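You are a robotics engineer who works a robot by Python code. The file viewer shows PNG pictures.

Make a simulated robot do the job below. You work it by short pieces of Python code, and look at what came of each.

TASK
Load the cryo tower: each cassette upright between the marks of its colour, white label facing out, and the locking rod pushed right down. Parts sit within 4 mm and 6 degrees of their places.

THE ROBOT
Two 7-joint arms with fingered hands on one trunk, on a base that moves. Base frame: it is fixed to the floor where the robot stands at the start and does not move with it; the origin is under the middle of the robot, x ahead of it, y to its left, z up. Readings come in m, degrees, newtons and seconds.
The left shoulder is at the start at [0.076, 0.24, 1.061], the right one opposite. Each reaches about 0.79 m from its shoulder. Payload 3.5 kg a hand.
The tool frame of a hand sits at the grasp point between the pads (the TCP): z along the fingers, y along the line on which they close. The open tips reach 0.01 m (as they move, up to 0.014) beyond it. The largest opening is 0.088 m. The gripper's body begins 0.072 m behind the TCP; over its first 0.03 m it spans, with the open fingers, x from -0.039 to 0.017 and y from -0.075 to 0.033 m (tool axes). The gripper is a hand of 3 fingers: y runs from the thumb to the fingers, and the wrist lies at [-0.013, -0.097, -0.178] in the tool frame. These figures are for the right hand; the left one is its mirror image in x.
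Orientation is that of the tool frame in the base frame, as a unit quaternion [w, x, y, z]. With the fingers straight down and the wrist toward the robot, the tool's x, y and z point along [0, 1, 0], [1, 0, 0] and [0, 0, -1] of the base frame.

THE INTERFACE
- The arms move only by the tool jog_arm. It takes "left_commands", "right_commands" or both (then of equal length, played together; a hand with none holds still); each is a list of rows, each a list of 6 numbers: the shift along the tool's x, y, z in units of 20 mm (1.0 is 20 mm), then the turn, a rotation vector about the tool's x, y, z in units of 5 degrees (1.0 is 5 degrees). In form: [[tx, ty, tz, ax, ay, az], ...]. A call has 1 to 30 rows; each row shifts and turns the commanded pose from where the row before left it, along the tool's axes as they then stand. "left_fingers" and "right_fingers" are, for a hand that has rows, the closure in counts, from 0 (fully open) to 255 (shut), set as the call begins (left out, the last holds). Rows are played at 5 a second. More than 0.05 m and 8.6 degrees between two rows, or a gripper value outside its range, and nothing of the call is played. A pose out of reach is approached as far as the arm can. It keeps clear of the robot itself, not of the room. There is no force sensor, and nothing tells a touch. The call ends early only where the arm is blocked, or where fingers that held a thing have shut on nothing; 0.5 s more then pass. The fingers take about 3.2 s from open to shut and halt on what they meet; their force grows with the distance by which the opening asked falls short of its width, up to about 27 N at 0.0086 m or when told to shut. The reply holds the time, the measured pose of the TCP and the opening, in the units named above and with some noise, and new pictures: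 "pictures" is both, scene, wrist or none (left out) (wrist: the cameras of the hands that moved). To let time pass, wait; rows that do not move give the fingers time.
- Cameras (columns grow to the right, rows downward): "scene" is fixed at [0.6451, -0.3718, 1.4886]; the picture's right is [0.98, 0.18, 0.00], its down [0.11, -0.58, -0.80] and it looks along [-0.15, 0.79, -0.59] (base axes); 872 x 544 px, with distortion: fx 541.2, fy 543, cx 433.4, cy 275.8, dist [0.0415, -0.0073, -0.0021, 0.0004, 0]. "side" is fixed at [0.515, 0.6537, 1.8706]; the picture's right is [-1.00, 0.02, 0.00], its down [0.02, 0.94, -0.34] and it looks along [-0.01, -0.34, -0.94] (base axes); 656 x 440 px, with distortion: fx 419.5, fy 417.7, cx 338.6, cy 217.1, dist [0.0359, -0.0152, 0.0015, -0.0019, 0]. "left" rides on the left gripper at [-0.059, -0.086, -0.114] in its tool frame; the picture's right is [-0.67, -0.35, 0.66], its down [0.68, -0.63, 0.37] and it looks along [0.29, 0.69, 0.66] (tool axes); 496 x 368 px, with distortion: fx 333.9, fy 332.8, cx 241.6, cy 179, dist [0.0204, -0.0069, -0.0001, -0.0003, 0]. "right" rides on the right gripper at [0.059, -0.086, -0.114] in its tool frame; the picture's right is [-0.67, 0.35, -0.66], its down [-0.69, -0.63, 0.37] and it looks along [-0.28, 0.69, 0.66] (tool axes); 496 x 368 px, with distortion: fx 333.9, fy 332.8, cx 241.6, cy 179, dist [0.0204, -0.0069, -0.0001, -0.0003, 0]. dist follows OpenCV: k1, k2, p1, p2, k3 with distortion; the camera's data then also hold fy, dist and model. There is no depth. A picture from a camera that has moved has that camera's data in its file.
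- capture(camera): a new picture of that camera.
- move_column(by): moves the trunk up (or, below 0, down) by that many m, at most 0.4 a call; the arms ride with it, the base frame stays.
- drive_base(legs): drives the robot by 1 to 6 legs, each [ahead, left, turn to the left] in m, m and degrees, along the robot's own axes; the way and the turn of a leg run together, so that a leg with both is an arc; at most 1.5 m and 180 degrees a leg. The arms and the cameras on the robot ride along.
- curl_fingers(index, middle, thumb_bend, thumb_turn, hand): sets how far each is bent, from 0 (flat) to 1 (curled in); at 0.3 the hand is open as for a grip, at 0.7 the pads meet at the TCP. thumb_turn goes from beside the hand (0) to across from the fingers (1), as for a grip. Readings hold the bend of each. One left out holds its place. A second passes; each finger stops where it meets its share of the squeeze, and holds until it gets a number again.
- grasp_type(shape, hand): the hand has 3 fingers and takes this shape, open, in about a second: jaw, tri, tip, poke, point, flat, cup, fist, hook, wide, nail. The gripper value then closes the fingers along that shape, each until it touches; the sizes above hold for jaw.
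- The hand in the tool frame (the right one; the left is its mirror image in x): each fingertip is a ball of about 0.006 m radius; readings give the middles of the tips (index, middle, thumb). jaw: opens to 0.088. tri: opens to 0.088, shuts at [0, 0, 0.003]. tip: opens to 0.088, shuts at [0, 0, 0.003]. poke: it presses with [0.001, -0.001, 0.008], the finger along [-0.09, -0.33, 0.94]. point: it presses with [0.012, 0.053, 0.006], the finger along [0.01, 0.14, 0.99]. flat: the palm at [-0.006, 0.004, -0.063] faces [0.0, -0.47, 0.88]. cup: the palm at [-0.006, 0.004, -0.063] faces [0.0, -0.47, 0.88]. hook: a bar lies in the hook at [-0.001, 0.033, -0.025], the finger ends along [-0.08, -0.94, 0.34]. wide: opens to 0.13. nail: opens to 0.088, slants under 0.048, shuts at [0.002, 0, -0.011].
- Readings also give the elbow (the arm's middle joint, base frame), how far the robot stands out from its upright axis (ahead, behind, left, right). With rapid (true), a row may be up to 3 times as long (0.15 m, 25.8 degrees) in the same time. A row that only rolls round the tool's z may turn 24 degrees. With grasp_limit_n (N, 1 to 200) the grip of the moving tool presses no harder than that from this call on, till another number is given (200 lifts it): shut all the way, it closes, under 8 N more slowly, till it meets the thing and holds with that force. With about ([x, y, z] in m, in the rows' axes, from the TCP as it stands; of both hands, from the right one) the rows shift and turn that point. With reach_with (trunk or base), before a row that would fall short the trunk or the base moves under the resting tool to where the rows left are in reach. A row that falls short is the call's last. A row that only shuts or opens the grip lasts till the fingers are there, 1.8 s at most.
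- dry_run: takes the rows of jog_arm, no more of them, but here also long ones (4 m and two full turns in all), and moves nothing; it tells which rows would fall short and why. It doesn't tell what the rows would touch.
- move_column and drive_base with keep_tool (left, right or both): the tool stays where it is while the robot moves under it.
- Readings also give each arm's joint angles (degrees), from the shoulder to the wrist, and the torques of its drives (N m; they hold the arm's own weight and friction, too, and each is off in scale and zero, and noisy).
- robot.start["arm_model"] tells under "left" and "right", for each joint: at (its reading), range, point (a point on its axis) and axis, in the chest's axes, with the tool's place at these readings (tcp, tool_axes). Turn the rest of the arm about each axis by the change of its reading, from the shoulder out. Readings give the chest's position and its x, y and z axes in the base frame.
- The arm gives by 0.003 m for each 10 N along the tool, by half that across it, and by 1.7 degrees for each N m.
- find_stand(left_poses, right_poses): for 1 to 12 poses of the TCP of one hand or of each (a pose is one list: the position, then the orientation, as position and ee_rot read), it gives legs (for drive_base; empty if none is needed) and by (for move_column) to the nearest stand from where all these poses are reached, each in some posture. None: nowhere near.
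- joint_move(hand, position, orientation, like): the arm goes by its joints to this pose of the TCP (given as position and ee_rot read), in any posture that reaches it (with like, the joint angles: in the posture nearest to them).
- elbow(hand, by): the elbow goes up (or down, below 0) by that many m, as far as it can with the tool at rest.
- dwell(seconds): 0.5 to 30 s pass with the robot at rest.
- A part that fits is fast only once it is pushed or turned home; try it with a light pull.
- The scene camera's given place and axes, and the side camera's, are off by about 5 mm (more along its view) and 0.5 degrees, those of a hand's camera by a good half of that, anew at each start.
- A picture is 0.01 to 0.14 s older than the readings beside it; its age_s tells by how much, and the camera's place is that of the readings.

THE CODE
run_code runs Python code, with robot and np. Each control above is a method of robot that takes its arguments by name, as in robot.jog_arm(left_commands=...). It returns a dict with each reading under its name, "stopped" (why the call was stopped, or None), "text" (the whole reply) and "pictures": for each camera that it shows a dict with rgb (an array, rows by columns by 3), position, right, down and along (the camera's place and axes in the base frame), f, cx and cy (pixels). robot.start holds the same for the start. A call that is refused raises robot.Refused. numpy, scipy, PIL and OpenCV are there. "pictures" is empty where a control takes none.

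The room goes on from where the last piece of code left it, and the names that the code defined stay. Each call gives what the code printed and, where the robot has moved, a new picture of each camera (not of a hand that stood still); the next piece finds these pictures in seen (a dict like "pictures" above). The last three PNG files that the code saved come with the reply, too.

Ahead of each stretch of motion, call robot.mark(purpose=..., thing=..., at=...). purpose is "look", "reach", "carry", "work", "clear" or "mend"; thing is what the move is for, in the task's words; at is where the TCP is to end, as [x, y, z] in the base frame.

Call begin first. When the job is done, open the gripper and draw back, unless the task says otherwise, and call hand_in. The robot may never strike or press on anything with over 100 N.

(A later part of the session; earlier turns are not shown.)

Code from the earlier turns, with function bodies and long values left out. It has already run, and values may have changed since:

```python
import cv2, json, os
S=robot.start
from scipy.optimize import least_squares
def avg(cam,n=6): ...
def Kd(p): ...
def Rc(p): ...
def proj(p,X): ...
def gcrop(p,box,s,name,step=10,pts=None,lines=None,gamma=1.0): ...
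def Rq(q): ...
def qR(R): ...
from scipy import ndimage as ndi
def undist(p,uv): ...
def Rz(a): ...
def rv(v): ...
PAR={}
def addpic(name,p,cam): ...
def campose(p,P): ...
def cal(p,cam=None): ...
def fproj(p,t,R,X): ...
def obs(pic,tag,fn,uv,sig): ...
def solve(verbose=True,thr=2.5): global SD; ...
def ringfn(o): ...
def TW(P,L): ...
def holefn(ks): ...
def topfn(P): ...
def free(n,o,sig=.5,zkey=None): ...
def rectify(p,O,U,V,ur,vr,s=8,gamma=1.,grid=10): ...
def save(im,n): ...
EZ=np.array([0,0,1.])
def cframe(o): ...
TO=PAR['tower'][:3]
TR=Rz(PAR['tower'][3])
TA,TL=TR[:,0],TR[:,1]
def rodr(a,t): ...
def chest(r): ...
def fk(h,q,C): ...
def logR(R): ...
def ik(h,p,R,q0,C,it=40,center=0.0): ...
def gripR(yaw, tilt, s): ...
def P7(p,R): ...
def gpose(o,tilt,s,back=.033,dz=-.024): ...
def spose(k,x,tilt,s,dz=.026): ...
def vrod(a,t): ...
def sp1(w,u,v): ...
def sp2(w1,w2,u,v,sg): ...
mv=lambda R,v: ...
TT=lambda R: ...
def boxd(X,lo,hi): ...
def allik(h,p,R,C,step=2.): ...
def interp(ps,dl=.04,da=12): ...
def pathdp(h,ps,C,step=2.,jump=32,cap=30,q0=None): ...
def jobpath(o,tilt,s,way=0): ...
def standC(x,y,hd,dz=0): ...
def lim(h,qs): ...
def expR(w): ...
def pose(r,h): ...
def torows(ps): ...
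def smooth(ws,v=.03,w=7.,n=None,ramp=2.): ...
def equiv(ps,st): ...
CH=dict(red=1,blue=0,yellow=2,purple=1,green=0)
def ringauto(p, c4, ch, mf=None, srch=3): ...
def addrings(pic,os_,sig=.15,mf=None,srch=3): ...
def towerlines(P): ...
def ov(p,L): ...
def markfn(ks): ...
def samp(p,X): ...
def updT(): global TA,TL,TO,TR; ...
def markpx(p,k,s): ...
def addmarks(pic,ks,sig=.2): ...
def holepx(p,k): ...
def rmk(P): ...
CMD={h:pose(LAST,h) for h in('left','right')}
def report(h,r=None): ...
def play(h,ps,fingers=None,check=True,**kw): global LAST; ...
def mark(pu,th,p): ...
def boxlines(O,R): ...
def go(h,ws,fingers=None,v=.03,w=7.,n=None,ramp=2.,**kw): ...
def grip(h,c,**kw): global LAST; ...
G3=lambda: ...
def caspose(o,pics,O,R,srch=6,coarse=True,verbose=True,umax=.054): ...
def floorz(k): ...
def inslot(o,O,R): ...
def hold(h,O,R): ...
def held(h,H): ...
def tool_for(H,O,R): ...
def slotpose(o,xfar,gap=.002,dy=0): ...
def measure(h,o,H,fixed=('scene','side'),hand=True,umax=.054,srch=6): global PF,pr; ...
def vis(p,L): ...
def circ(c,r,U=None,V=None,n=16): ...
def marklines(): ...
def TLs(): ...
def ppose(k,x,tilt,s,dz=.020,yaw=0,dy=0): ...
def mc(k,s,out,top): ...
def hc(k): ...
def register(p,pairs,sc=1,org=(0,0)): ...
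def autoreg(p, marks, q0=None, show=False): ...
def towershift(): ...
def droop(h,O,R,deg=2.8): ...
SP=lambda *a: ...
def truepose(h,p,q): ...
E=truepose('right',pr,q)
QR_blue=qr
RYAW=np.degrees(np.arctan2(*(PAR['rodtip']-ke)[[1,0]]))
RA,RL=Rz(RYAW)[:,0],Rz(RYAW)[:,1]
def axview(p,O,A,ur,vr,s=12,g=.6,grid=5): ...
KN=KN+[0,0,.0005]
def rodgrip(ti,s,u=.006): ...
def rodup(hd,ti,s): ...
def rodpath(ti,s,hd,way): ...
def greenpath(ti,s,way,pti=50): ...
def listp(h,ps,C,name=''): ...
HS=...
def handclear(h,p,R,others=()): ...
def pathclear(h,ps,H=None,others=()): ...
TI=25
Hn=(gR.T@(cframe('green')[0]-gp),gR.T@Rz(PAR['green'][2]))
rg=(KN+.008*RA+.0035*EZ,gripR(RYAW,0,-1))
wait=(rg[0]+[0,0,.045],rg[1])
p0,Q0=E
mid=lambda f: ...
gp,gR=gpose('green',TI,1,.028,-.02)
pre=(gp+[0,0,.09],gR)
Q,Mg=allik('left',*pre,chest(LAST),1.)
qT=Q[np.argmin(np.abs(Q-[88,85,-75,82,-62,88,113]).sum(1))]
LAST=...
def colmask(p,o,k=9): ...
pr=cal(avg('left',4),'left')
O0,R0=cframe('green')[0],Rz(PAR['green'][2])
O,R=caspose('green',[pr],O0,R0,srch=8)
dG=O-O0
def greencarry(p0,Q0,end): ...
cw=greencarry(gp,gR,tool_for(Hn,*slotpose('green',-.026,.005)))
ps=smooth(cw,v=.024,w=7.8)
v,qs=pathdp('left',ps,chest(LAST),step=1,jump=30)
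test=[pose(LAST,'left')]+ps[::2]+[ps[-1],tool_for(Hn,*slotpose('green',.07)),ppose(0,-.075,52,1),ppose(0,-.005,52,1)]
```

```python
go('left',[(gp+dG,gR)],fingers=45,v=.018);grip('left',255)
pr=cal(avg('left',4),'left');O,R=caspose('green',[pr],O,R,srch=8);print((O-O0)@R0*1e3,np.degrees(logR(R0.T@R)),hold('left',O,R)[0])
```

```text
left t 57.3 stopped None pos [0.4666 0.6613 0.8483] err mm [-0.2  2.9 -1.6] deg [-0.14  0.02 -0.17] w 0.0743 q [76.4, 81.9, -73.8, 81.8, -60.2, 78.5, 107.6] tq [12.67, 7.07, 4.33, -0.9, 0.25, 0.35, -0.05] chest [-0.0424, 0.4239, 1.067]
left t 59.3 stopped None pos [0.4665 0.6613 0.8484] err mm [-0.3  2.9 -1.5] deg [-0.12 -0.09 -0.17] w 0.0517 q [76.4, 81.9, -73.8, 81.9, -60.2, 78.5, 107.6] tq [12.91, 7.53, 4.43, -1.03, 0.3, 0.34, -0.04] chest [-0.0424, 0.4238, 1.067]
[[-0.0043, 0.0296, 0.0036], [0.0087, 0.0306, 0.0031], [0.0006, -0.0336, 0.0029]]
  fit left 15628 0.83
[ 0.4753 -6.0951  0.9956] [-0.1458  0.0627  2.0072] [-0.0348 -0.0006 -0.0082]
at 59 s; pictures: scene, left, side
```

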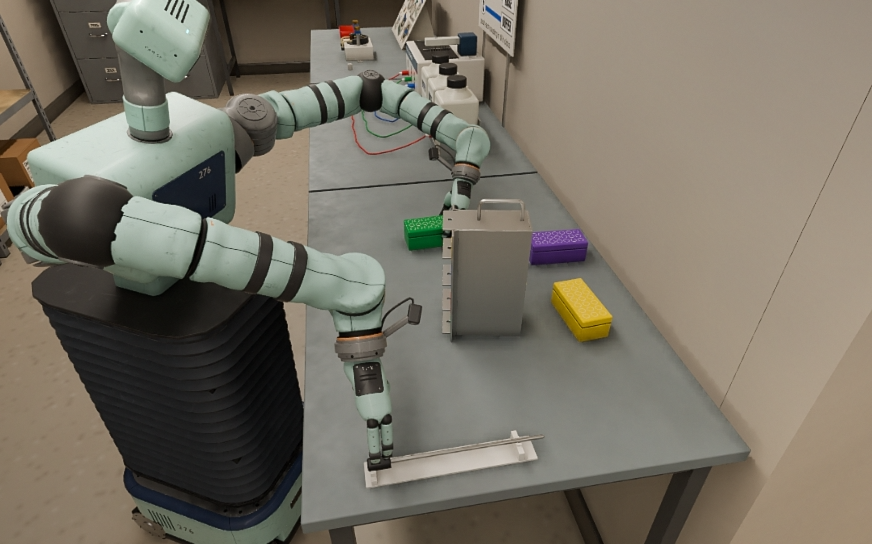

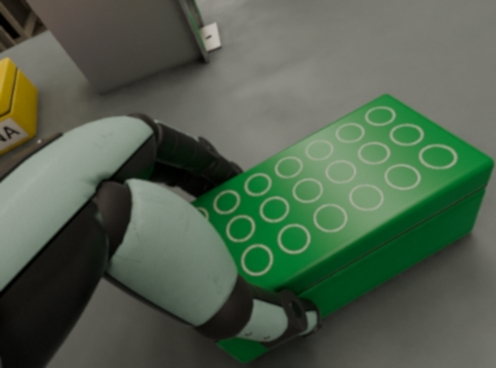

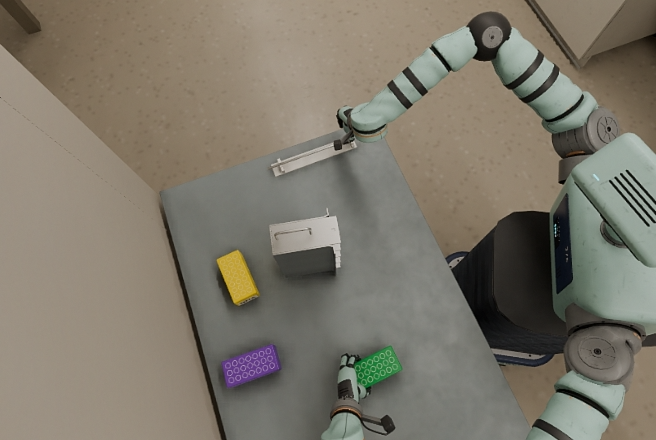

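```python
H=droop('left',O,R,1.);p0,Q0=pose(LAST,'left')
ps=smooth(greencarry(p0,Q0,tool_for(H,*slotpose('green',-.032,.006))),v=.026,w=8.0,n=30);print(len(ps));pathclear('left',ps,H,['purple'])
mark('carry','green cassette',tool_for(H,*slotpose('green',.068))[0])
play('left',ps)
M=measure('left','green',H)
```

```text
31
{'tower': (33.6, 'row16', 12), 'table': (12.6, 'row0', 1), 'wall': (178.4, 'row3', 12), 'purple': (128.2, 'row0', 9), 'load-tower': (21.0, 'row30', 0), 'load-purple': (144.4, 'row0', 0)}
left t 66.4 stopped None pos [0.4102 0.3573 0.8573] err mm [ 4.7 -3.5  1.1] deg [0.51 0.21 0.54] w 0.0471 q [126.9, 10.5, -112.2, 80.1, -115.8, 119.7, -22.0] tq [15.87, 6.6, 2.73, -3.15, -0.36, 0.44, -0.02] chest [-0.043, 0.4212, 1.0671]
  fit left 22246 0.91
green bottom: far end [-31.2  -2.2   7.2] label end [-151.2   -1.8    8.2] roll,pitch,yaw [ 0.35  0.48 -0.2 ]
  fit scene 628 0.1  fit side 356 0.88
green bottom: far end [-28.4  -0.9  11.2] label end [-148.4   -0.5    7.1] roll,pitch,yaw [ 2.87 -1.97 -0.16]
at 66 s; pictures: scene, left, side
```

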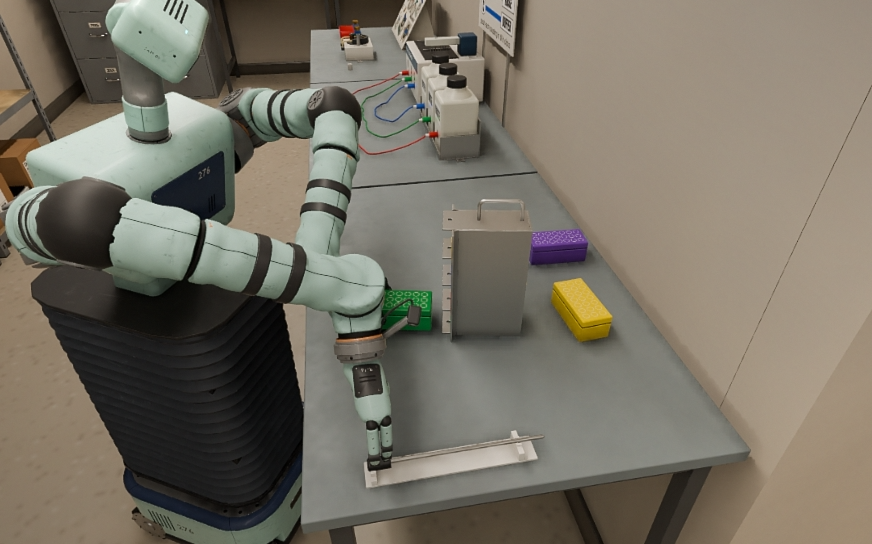

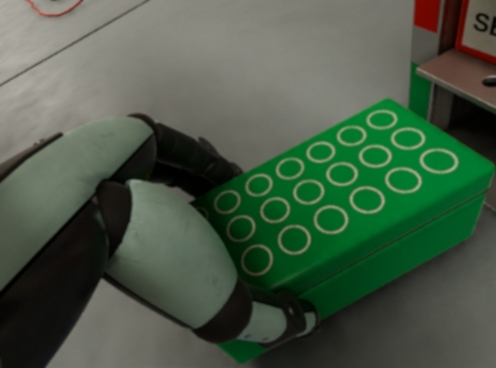

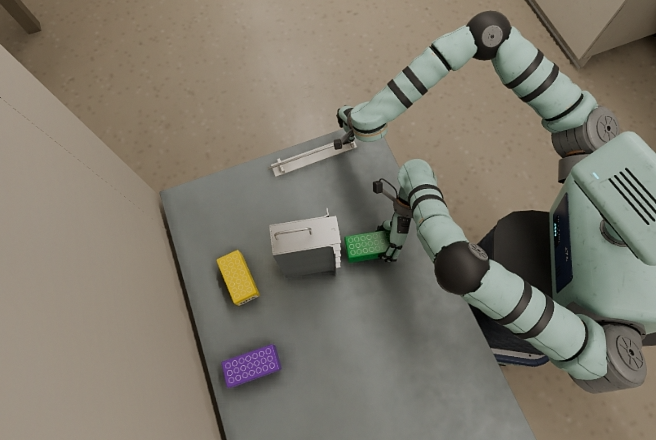

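```python
def casshift(o,pics,O,R,masks=None,umin=-.054,umax=.054):
    gr=PAR['grid'];O=O.copy()
    for it in range(2):
        D=[]
        for i,p in enumerate(pics):
            h,w=p['rgb'].shape[:2];c4=proj(p,O+(G3()*[1.3,1.8,1])@R.T);yy,xx=np.mgrid[0:h,0:w];uv=np.c_[xx.ravel(),yy.ravel()]
            uv=uv[((uv>=c4.min(0))&(uv<=c4.max(0))).all(1)];d=np.c_[undist(p,uv),np.ones(len(uv))]@Rc(p)
            c=(p['position']-O)@R;dl=d@R;g=c-dl*(c[2]/dl[:,2:]);m=(g[:,0]>umin)&(g[:,0]<umax)&(abs(g[:,1])<.0225)&colmask(p,o,3)(uv)
            if masks and masks[i] is not None: m&=masks[i](uv)
            D.append((p,dl[m],p['rgb'][uv[m,1],uv[m,0],CH[o]].astype(float)))
        def res(x,rep=False):
            out=[]
            for i,(p,dl,val) in enumerate(D):
                c=(p['position']-O-x[:3]*1e-3)@R;g=(c-dl*(c[2]/dl[:,2:]))[:,:2];t=0
                for du in(-1,0,1):
                    for dv in(-1,0,1):
                        cc=np.round(g/gr)+[du,dv];t=t+((abs(cc[:,0])<=3)&(abs(cc[:,1])<=1))*np.exp(-.5*((np.linalg.norm(g-cc*gr,axis=1)*1e3-5.55)/1.25)**2)
                B=np.c_[t,np.ones(len(t)),g*20,(g*20)**2];e=B@np.linalg.lstsq(B,val,rcond=None)[0]-val;out.append(e)
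                if rep: print('  fit',p['cam'],len(e),round(1-np.var(e)/np.var(val),2),end='')
            return np.concatenate(out)
        s=min((least_squares(res,np.array(x0,float)+1e-3,loss='soft_l1',f_scale=10) for x0 in([[0,0,0],[2,0,0],[-2,0,0],[0,2,0],[0,-2,0],[0,0,2],[0,0,-2]] if it==0 else[[0,0,0]])),key=lambda s:s.cost)
        if it: res(s.x,True);print()
        O=O+s.x*1e-3
    return O
O,R=M[0]
occ=np.zeros((544,872),np.uint8);cv2.polylines(occ,[np.array([(381,324),(386,311),(395,304),(408,297),(413,299),(414,305)])],False,1,5);cv2.rectangle(occ,(405,302),(424,326),1,-1);occ[:,:388]=1
O2=casshift('green',PF,O,R,[lambda uv:occ[uv[:,1],uv[:,0]]==0,None],umin=-.025);inslot('green',O2,R)
q=dict(pr);q['position']=pr['position']+(O2-O)
gcrop(q,(370,0,496,240),6,'a.png',gamma=.55,lines=ov(q,vis(q,TLs())))
gcrop(PF[0],(375,280,465,345),12,'b.png',step=0,lines=ov(PF[0],towerlines(PAR)+boxlines(O2,R)))
gcrop(PF[1],(320,215,410,280),12,'c.png',step=0,lines=ov(PF[1],towerlines(PAR)+boxlines(O2,R)))
```

```text
fit scene 334 0.78  fit side 295 0.81
green bottom: far end [-31.1  -4.3   5.8] label end [-151.1   -3.9    6.8] roll,pitch,yaw [ 0.35  0.48 -0.2 ]
at 66 s; pictures: a.png, b.png, c.png
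```

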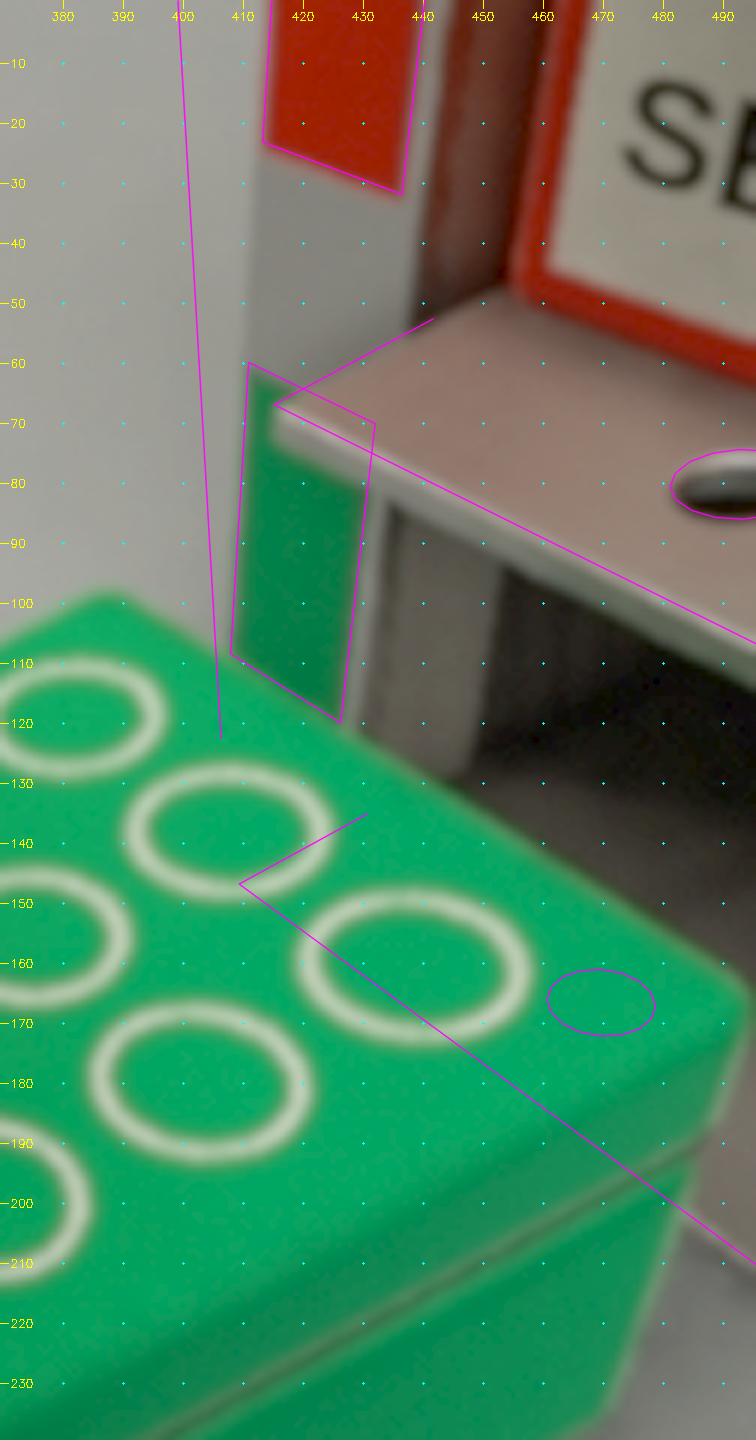

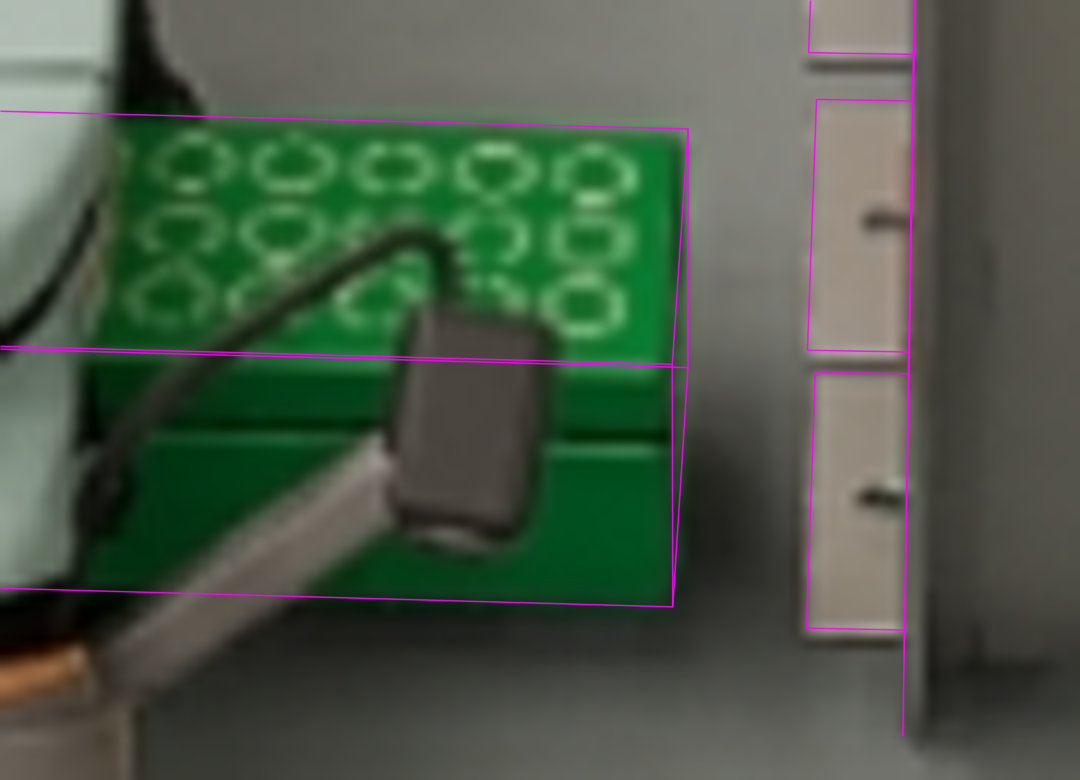

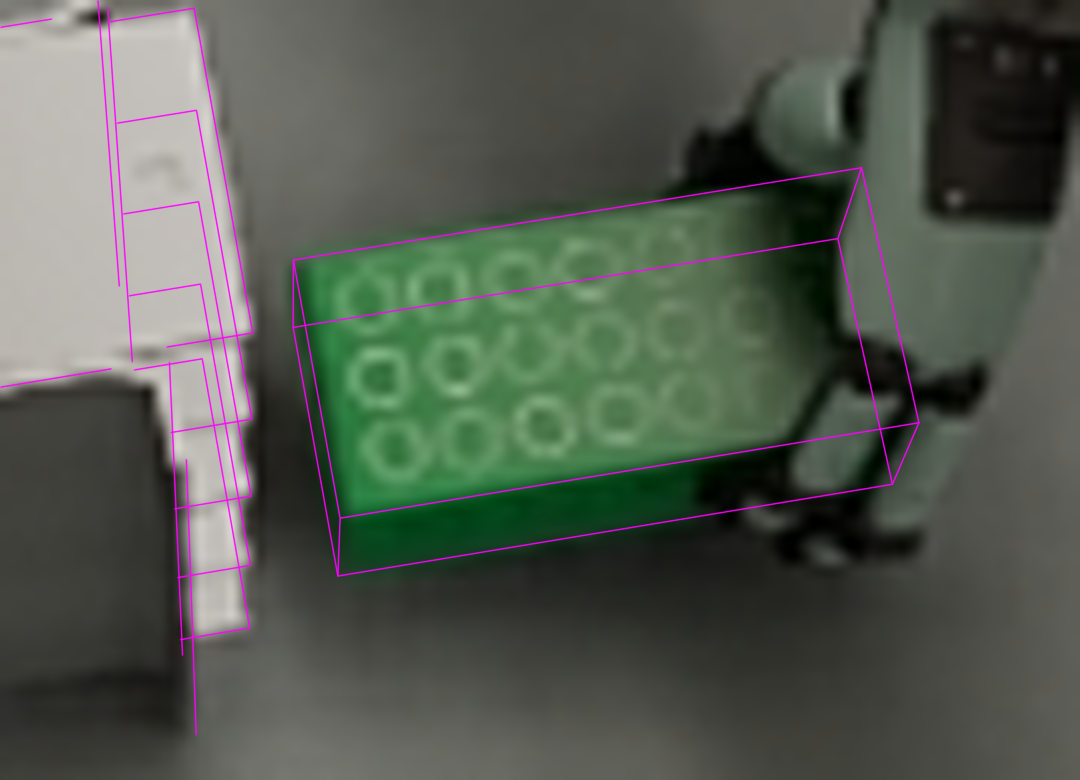

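```python
H=hold('left',O2,R);SP=lambda *a:tool_for(H,*slotpose('green',*a))
go('left',[SP(-.0155,.0021)],v=.007,w=1.)
M=measure('left','green',H,fixed=None);O,R=M[0];PF=[cal(avg(c,4),c) for c in('scene','side')]
O2=casshift('green',PF,held('left',H)[0],R,[lambda uv:occ[uv[:,1],uv[:,0]]==0,None],umin=-.025);inslot('green',O2,R)
q=dict(pr);q['position']=pr['position']+(O2-O)
gcrop(q,(340,0,496,280),5,'a.png',gamma=.55,lines=ov(q,vis(q,TLs())))
```

```text
left t 67.8 stopped None pos [0.4213 0.3639 0.8509] err mm [-3.5  0.2 -2. ] deg [-0.03  0.03 -0.28] w 0.0471 q [125.8, 11.4, -113.1, 79.6, -116.7, 118.2, -21.7] tq [17.08, 6.59, 2.81, -2.99, -0.36, 0.5, -0.01] chest [-0.0429, 0.4212, 1.0671]
  fit left 22254 0.9
green bottom: far end [-18.1   2.5   1.2] label end [-138.1    2.9    1.2] roll,pitch,yaw [-0.03 -0.01 -0.17]
  fit scene 360 0.68  fit side 342 0.8
green bottom: far end [-18.    0.4  -0.1] label end [-138.     0.8   -0.2] roll,pitch,yaw [-0.03 -0.01 -0.17]
at 68 s; pictures: scene, left, side, a.png
```

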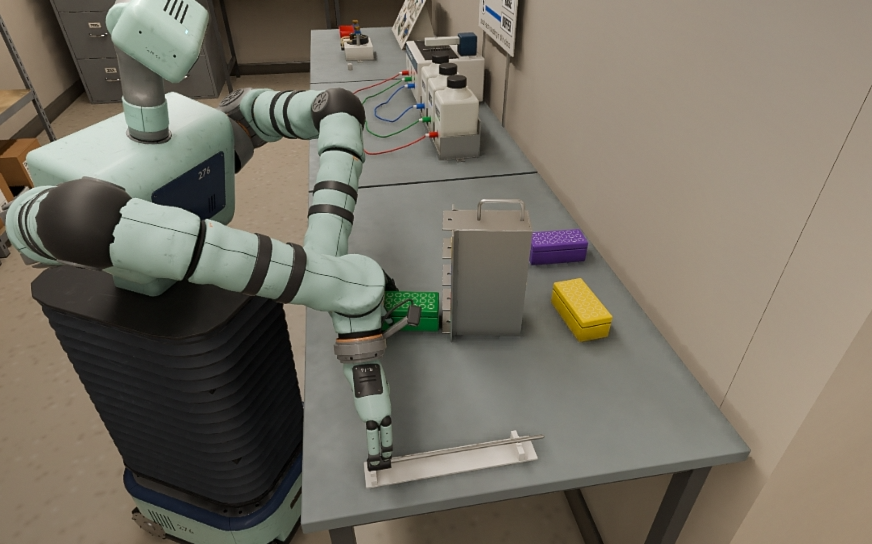

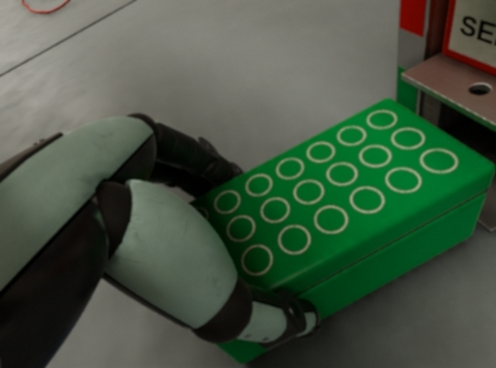

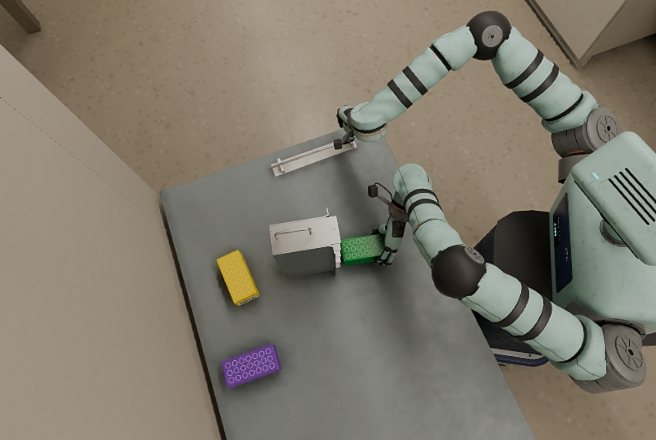

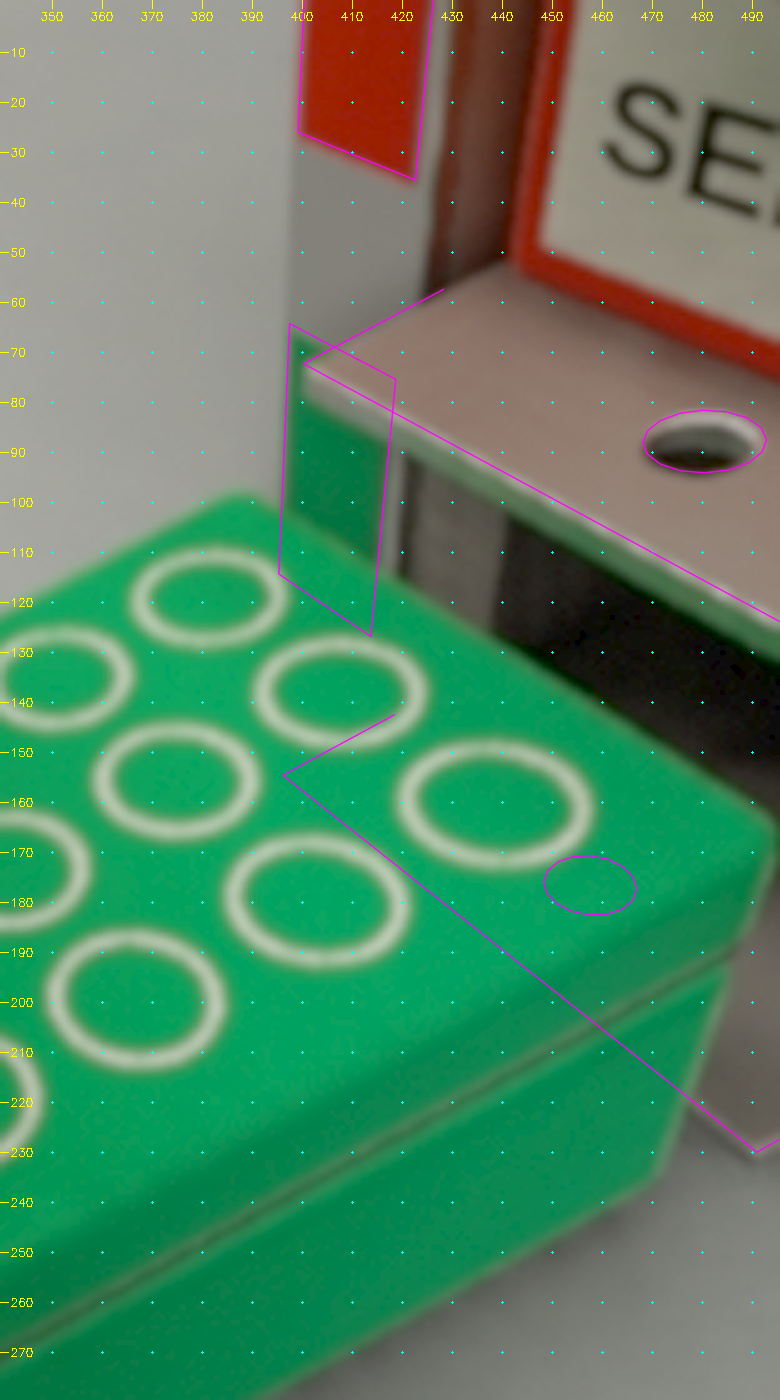

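```python
def lipcheck(h,o,masks=None,umin=-.025,umax=.054,box=None):
    global M,PF,q
    M=measure(h,o,H,fixed=None,umax=max(umax,.031));O,R=M[0];PF=[cal(avg(c,4),c) for c in('scene','side')]
    O2=casshift(o,PF,held(h,H)[0],R,masks,umin=umin,umax=umax);inslot(o,O2,R)
    q=dict(pr);q['position']=pr['position']+(O2-O)
    gcrop(q,box or (320,0,496,280),4,'a.png',gamma=.55,lines=ov(q,vis(q,TLs())));return O2,R
H=hold('left',O2,R)
go('left',[SP(-.0125,.002)],n=3)
O2,R=lipcheck('left','green',[lambda uv:occ[uv[:,1],uv[:,0]]==0,None])
```

```text
left t 68.7 stopped None pos [0.4267 0.3661 0.8537] err mm [-0.1  2.1  0.6] deg [-0.03 -0.01 -0.17] w 0.0475 q [125.9, 11.7, -113.4, 78.9, -116.6, 118.0, -22.7] tq [16.49, 6.72, 2.85, -3.11, -0.4, 0.44, -0.01] chest [-0.0429, 0.4212, 1.0671]
  fit left 22040 0.91
green bottom: far end [-11.9   4.9   4.3] label end [-131.9    4.2    3.7] roll,pitch,yaw [-0.27 -0.29  0.32]
  fit scene 399 0.74  fit side 348 0.82
green bottom: far end [-11.8   1.4   2.9] label end [-131.8    0.8    2.3] roll,pitch,yaw [-0.27 -0.29  0.32]
at 69 s; pictures: scene, left, side, a.png
```

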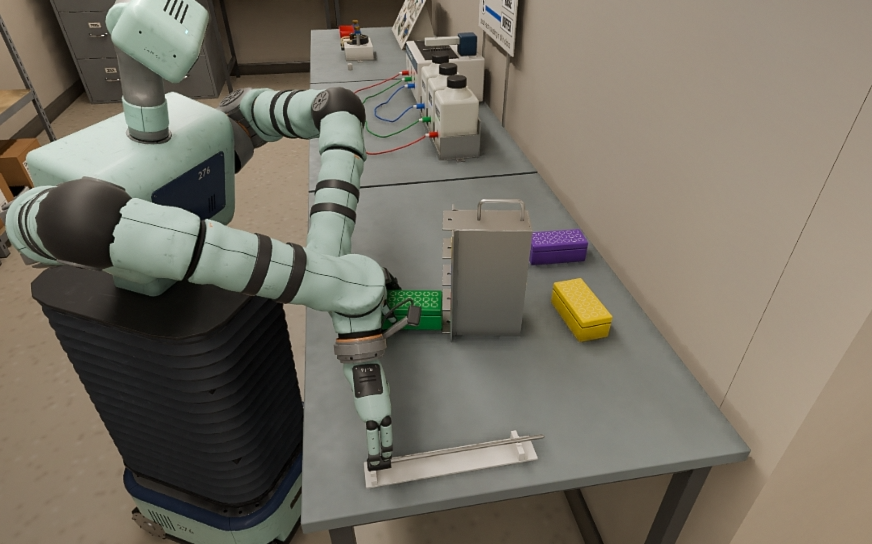

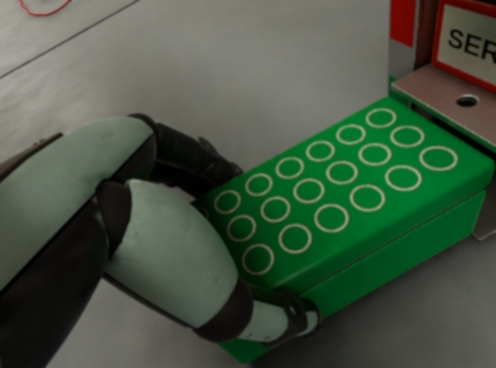

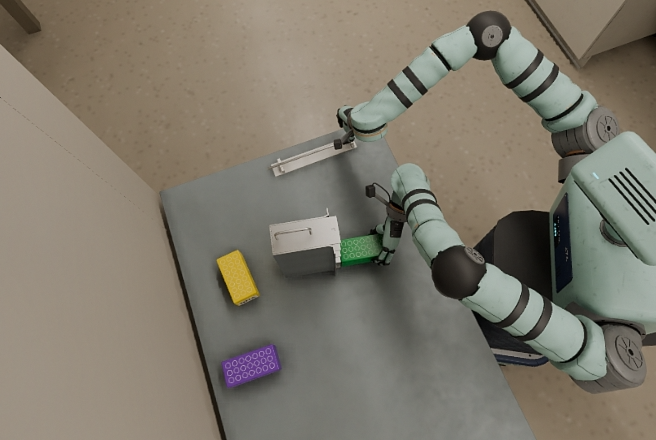

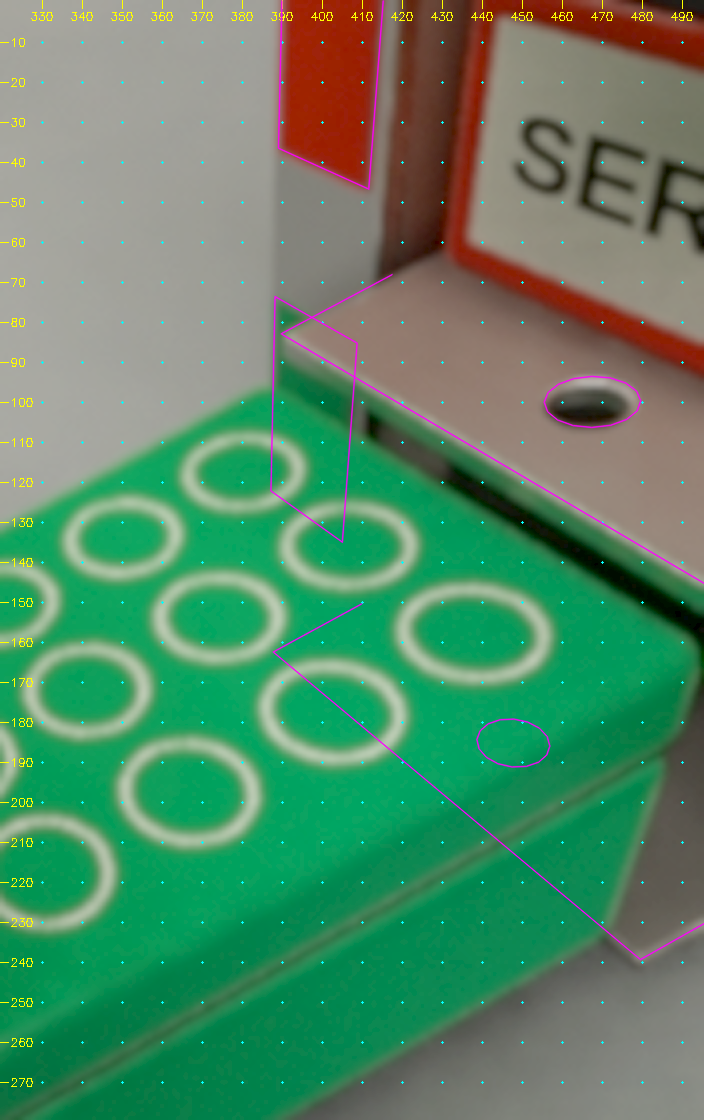

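```python
H=hold('left',O2,R);Hc=hold('left',*M[0])
go('left',[SP(-.004,.0022),SP(.04,.0018),SP(.069,.0006)],v=[.004,.009,.009],w=1.)
pr=cal(avg('left',3),'left');q=autoreg(pr,[(0,-1),(1,-1),(2,-1),(2,1)]);E=truepose('left',pr,q);print((E[0]-TO)@TR)
O,R=E[0]+E[1]@Hc[0],E[1]@Hc[1];inslot('green',O,R)
gcrop(q,(0,0,496,368),2,'a.png',step=0,gamma=.6,lines=ov(q,vis(q,TLs()+boxlines(O,R))),pts=proj(q,O+np.array([[i*.0154,j*.016,0] for i in(-3,-2) for j in(-1,0,1)])@R.T));towershift()
```

```text
left t 71.6 stopped None pos [0.5081 0.3778 0.8524] err mm [1.2 0.6 0.6] deg [-0.12 -0.21  0.35] w 0.0466 q [122.2, 10.1, -119.0, 61.1, -116.5, 114.5, -36.6] tq [18.38, 6.04, 2.15, -3.56, -0.48, 0.26, 0.03] chest [-0.0427, 0.4212, 1.0671]
cam shift (tower axes) [ 0.6461 -2.0218 -1.2941] deg [-0.0118  0.0321  0.0664] n 46 med px 0.12810009191530436 -0.9938811283743082
[-0.0155  0.0012 -0.1917]
green bottom: far end [70.7  2.3  1.5] label end [-49.3   1.5   1.2] roll,pitch,yaw [-0.16 -0.16  0.41]
tower shift px [('scene', 0.995, array([ 0.  , -0.03], dtype=float32)), ('side', 1.0, array([-0.03,  0.03], dtype=float32))]
at 72 s; pictures: scene, left, side, a.png
```

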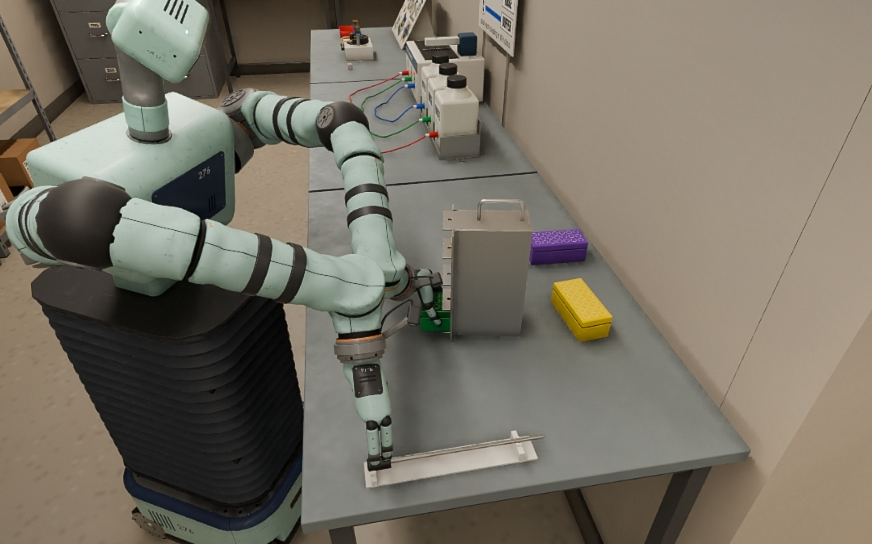

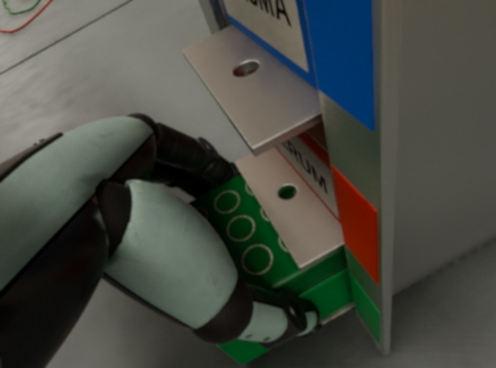

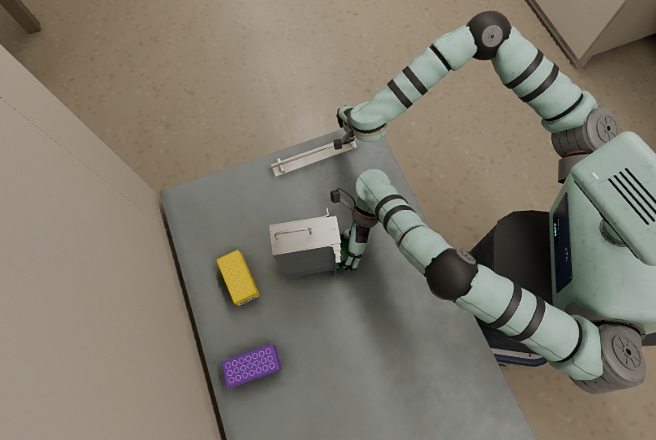

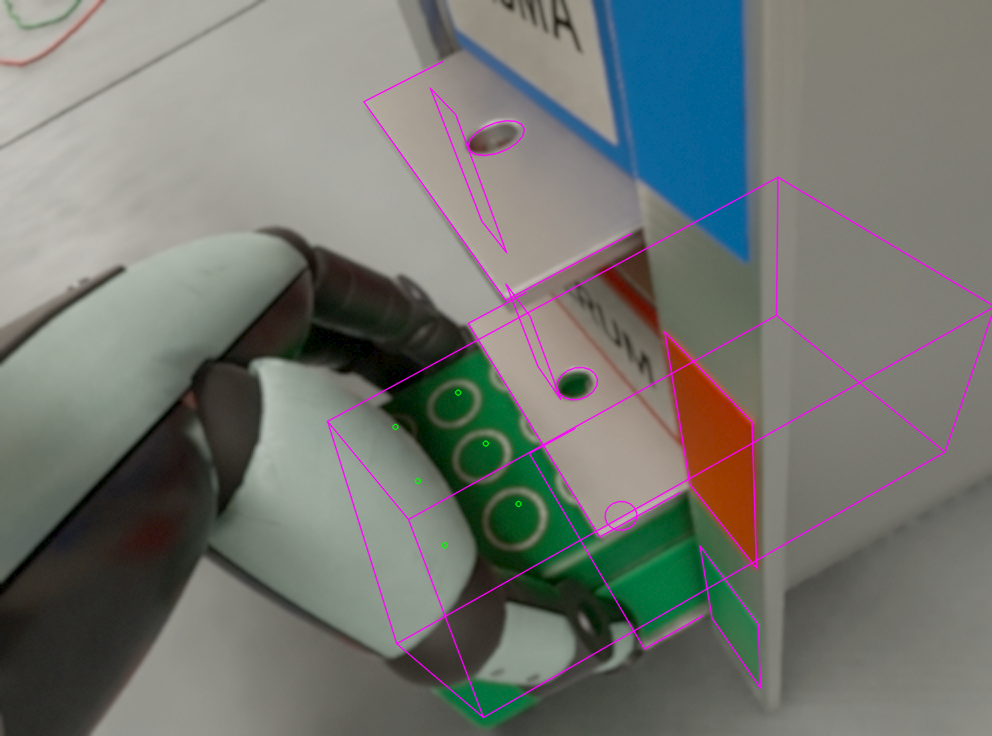

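```python
MIR=np.diag([-1.,1,1])
mR=Rc(S['pictures']['right'])@Rq(S['right_ee_rot']);mL=Rc(S['pictures']['left'])@Rq(S['left_ee_rot'])
u,_,vt=np.linalg.svd(mR+MIR@mL@MIR);mR=u@vt;print(mR)
MNT={'right':(np.array([.059,-.086,-.114]),mR),'left':(np.array([-.059,-.086,-.114]),MIR@mR@MIR)}
def tcp_of(h,q):
    o=PAR['cam_'+h];Rn=rv(o[3:])@Rc(q);c=q['position']-Rn.T@o[:3];Q=Rn.T@MNT[h][1];return c-Q@MNT[h][0],Q
E=tcp_of('left',q);print((E[0]-TO)@TR,'blue push was at',(tcp_of('right',QR_blue)[0]-TO)@TR)
p0=ppose(0,-.071,38,1,.029);p1=ppose(0,-.068,52,1,.023,dy=-.004);p2=ppose(0,-.0068,52,1,.023,dy=-.004)
ps1=smooth([E,p0],v=.016);ps2=smooth([p0,p1],n=7)+smooth([p1,p2],v=.007,ramp=3)[1:]
d=robot.dry_run(left_commands=torows(ps1+ps2[1:]))['text'];assert d.startswith('every'),d
mark('work','green cassette',p2[0])
grip('left',48);play('left',ps1);lab=avg('left',1);play('left',ps2,fingers=210);print(LAST['left_fingertips'])
pr=cal(avg('left',4),'left');q=autoreg(pr,[(0,-1),(1,-1),(2,-1),(1,1)]);E=tcp_of('left',q);print((E[0]-TO)@TR)
save(rectify(q,np.r_[TO[:2],floorz(0)],-TL,TA,(-45,45),(-20,20),12,.6,5),'b.png');save(lab['rgb'],'c.png')
gcrop(q,(0,0,496,368),2,'a.png',step=0,gamma=.6,lines=ov(q,vis(q,TLs())));towershift()
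```

```text
[[-0.6707  0.349  -0.6545]
 [-0.685  -0.6299  0.3661]
 [-0.2845  0.6938  0.6616]]
[-0.0186  0.0011 -0.1912] blue push was at [-0.006   0.0053 -0.0864]
left t 72.9 stopped None pos [0.5077 0.3764 0.8536] err mm [ 0.8 -0.8  1.8] deg [-0.   -0.21  0.37] w 0.072 q [122.2, 9.9, -119.2, 60.5, -116.4, 114.6, -37.0] tq [17.62, 6.04, 2.2, -3.72, -0.37, 0.23, -0.04] chest [-0.0428, 0.4213, 1.0671]
[[-0.0044, 0.041, 0.004], [0.0107, 0.0406, 0.002], [0.0, -0.0431, 0.0018]]
left t 74.5 stopped None pos [0.4567 0.3683 0.8529] err mm [2.5 1.9 0.5] deg [-0.02  0.07 -0.16] w 0.0713 q [125.0, 8.7, -116.9, 76.1, -123.3, 118.3, -15.9] tq [16.1, 5.7, 2.34, -3.39, -0.24, 0.42, -0.07] chest [-0.0431, 0.4212, 1.0671]
left t 78.7 stopped None pos [0.5197 0.3735 0.8471] err mm [1.4 1.4 0.7] deg [ 0.08  0.06 -0.19] w 0.0151 q [119.6, 4.7, -121.8, 64.7, -135.7, 118.7, -14.0] tq [17.08, 6.02, 1.95, -3.25, -0.45, 0.24, -0.04] chest [-0.0429, 0.4212, 1.0669]
[[-0.0055, 0.013, 0.0041], [0.0086, 0.0136, 0.0029], [0.0, -0.0151, 0.0028]]
cam shift (tower axes) [-0.3531 -4.3074 -2.1108] deg [ 0.1561 -0.0787 -0.0608] n 79 med px 0.3648434325839623 -0.03986721334594312
[-0.0062 -0.0039 -0.1957]
tower shift px [('scene', 0.996, array([ 0.04, -0.01], dtype=float32)), ('side', 1.0, array([0.  , 0.01], dtype=float32))]
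at 79 s; pictures: scene, left, side, b.png, c.png, a.png
```

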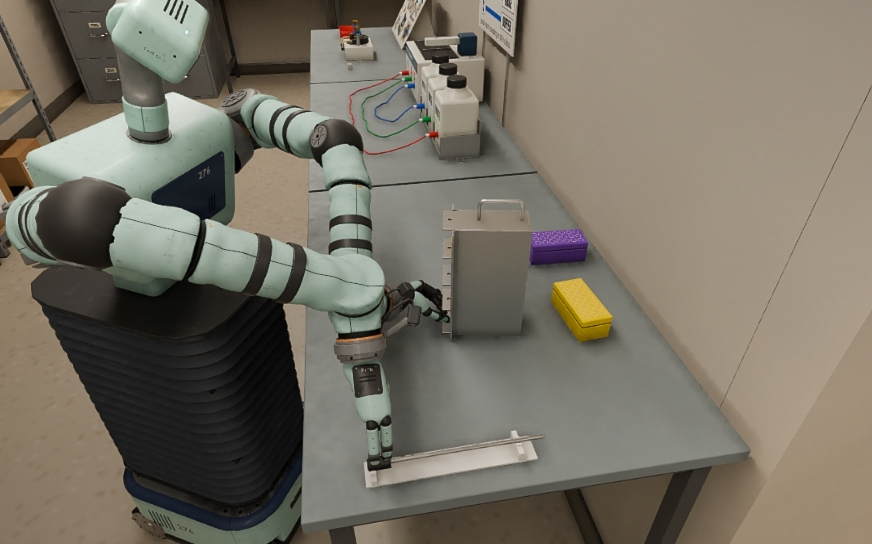

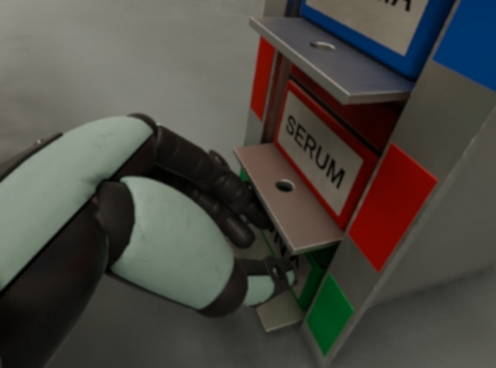

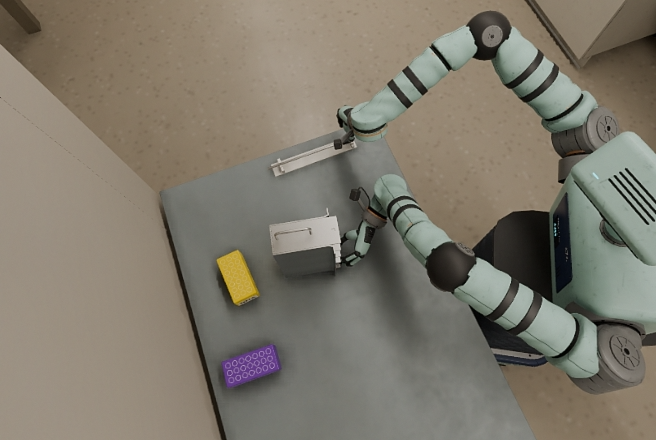

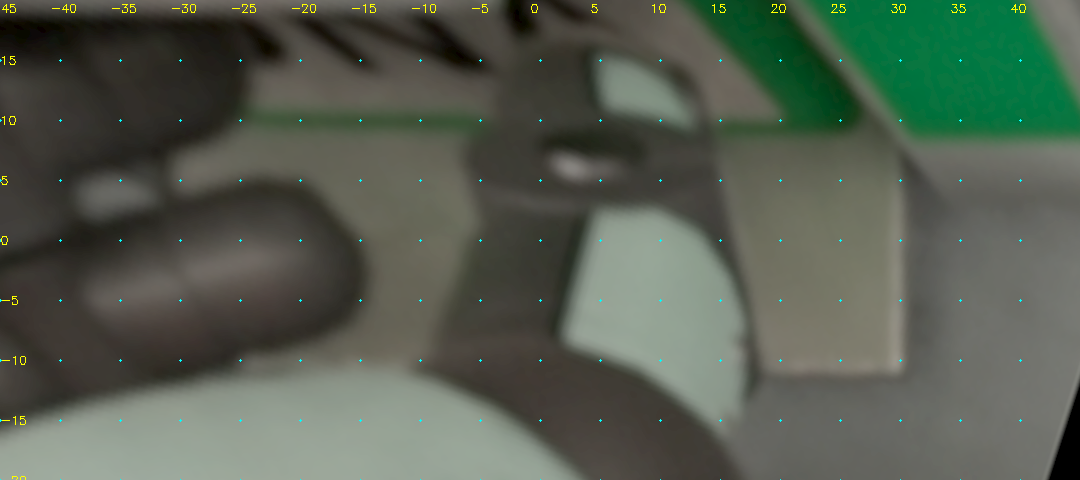

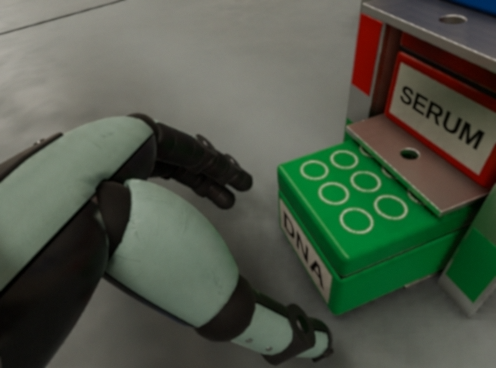

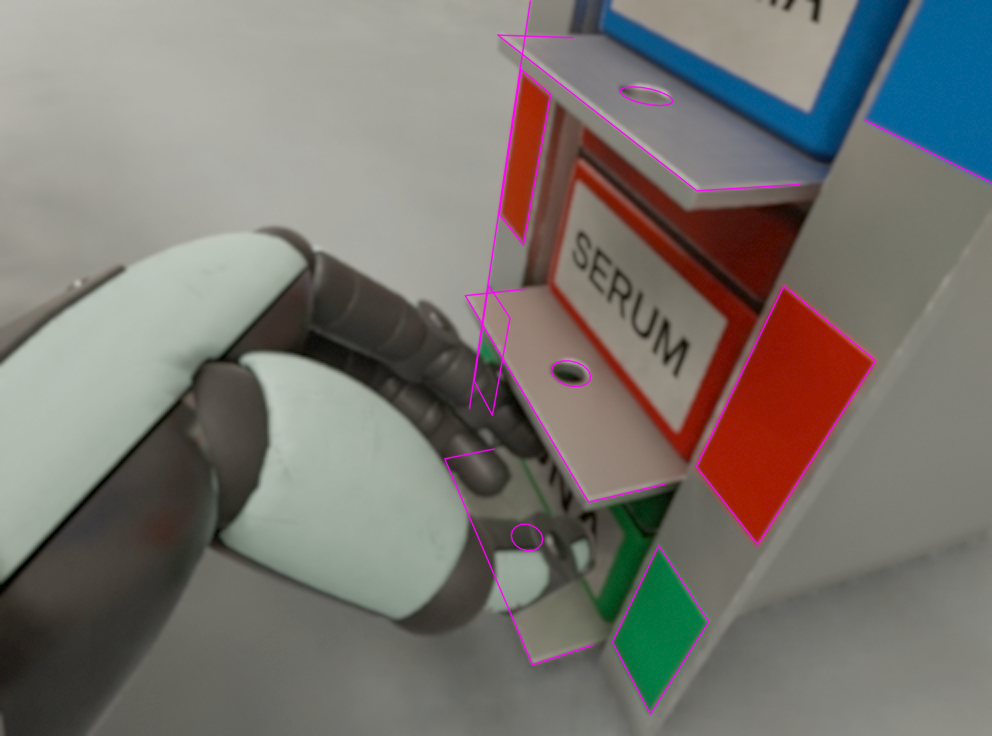

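```python
ps_=cal(avg('scene',3),'scene');pd=cal(avg('side',3),'side')
def cambox(c,w=.011,l0=-.026,l1=.001):
    R=Rc(c);X=lambda a,b,z:c['position']+R.T@[a*w,b*w,z];L=[]
    for z in(l0,l1): L+=[np.array([X(a,-1,z),X(a,1,z)]) for a in(1,-1)]+[np.array([X(-1,a,z),X(1,a,z)]) for a in(1,-1)]
    return L+[np.array([X(a,b,l0),X(a,b,l1)]) for a in(1,-1) for b in(1,-1)]
cr_=cal(avg('right',1),'right')
gcrop(ps_,(325,250,440,370),9,'a.png',step=0,lines=ov(ps_,cambox(cr_)+cambox(q)))
gcrop(pd,(325,95,420,275),7,'b.png',step=0,lines=ov(pd,cambox(cr_)+cambox(q)))
lk=np.array([-.2845,.6938,.6616]);c0=np.array([.059,-.086,-.114])
HS=np.vstack([HS[:13],np.r_[c0-.006*lk,.017],np.r_[c0-.02*lk,.017],np.r_[c0-.038*lk,.006],[.04,-.082,-.13,.008],[.045,-.10,-.15,.012]])
for ti in(43,48,52,56,60):
    gp,gR=gpose('yellow',ti,1,.031,-.021);print(ti,end=' ');pathclear('left',[(gp,gR)],None,['purple'])
    listp('left',(gp,gR),chest(LAST),'  grasp');listp('left',ppose(3,-.115,ti+1,1,.03),chest(LAST),'  pre');listp('left',ppose(3,-.02,ti+1,1,.03),chest(LAST),'  ins')
```

```text
43 {'tower': (6.7, 'row0', 14), 'table': (10.5, 'row0', 1), 'wall': (73.8, 'row0', 4), 'purple': (52.8, 'row0', 11)}
  grasp:  m26 [94, 36, -90, 41, -116, 28, -92] m26 [94, 36, -90, 41, 78, -28, 102] m11 [82, 1, 47, 41, 152, 54, -160] m25 [80, 3, 40, 41, 5, -55, 52]
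  pre:  m19 [142, 17, -105, 86, -133, 143, -31] m7 [151, 13, -116, 86, 156, -125, -114]
  ins:  m23 [136, 18, -109, 71, -140, 137, -42] m19 [136, 18, -110, 71, 144, -136, -119]
48 {'tower': (17.0, 'row0', 13), 'table': (10.1, 'row0', 1), 'wall': (73.8, 'row0', 4), 'purple': (42.7, 'row0', 11)}
  grasp:  m28 [93, 38, -90, 44, -120, 23, -82] m28 [93, 38, -90, 44, 71, -23, 109] m12 [107, 1, 134, 43, 122, 34, 159] m28 [76, 6, 30, 43, 16, -52, 55]
  pre:  m17 [142, 16, -105, 88, -139, 146, -29] m9 [150, 13, -115, 88, 155, -128, -107]
  ins:  m21 [136, 17, -110, 73, -141, 137, -37] m22 [136, 18, -110, 73, 142, -138, -113]
52 {'tower': (25.0, 'row0', 13), 'table': (9.8, 'row0', 1), 'wall': (73.8, 'row0', 4), 'purple': (34.9, 'row0', 11)}
  grasp:  m30 [92, 39, -91, 45, -126, 18, -72] m30 [92, 39, -91, 45, 63, -18, 117] m17 [105, 0, 129, 45, 132, 38, 155] m29 [73, 7, 25, 44, 22, -49, 56]
  pre:  m15 [142, 15, -106, 89, -142, 148, -27] m10 [149, 12, -114, 89, 154, -131, -101]
  ins:  m20 [136, 17, -112, 75, -143, 136, -33] m22 [134, 17, -109, 75, 140, -141, -107]
56 {'tower': (32.9, 'row0', 13), 'table': (9.6, 'row0', 1), 'wall': (73.8, 'row0', 4), 'purple': (27.6, 'row0', 11)}
  grasp:  m30 [88, 39, -81, 46, -134, 17, -70] m30 [90, 39, -90, 46, 52, -14, 127] m20 [103, -1, 126, 46, 141, 40, 151] m30 [72, 7, 25, 45, 26, -47, 54]
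  pre:  m13 [142, 14, -107, 90, -145, 150, -26] m11 [148, 11, -114, 90, 153, -134, -95]
  ins:  m18 [136, 16, -113, 76, -145, 137, -30] m21 [134, 17, -110, 76, 139, -142, -103]
60 {'tower': (40.5, 'row0', 13), 'table': (9.4, 'row0', 1), 'wall': (73.8, 'row0', 4), 'purple': (20.9, 'row0', 11)}
  grasp:  m25 [80, 37, -62, 46, -139, 19, -81] m31 [88, 40, -88, 46, 37, -11, 141] m17 [103, 0, 130, 46, 146, 42, 145] m27 [72, 5, 33, 46, 28, -44, 46]
  pre:  m11 [142, 13, -107, 90, -149, 152, -24] m10 [148, 10, -114, 90, 153, -137, -90]
  ins:  m16 [137, 15, -114, 77, -146, 137, -26] m20 [134, 16, -110, 78, 138, -144, -98]
at 79 s; pictures: a.png, b.png
```

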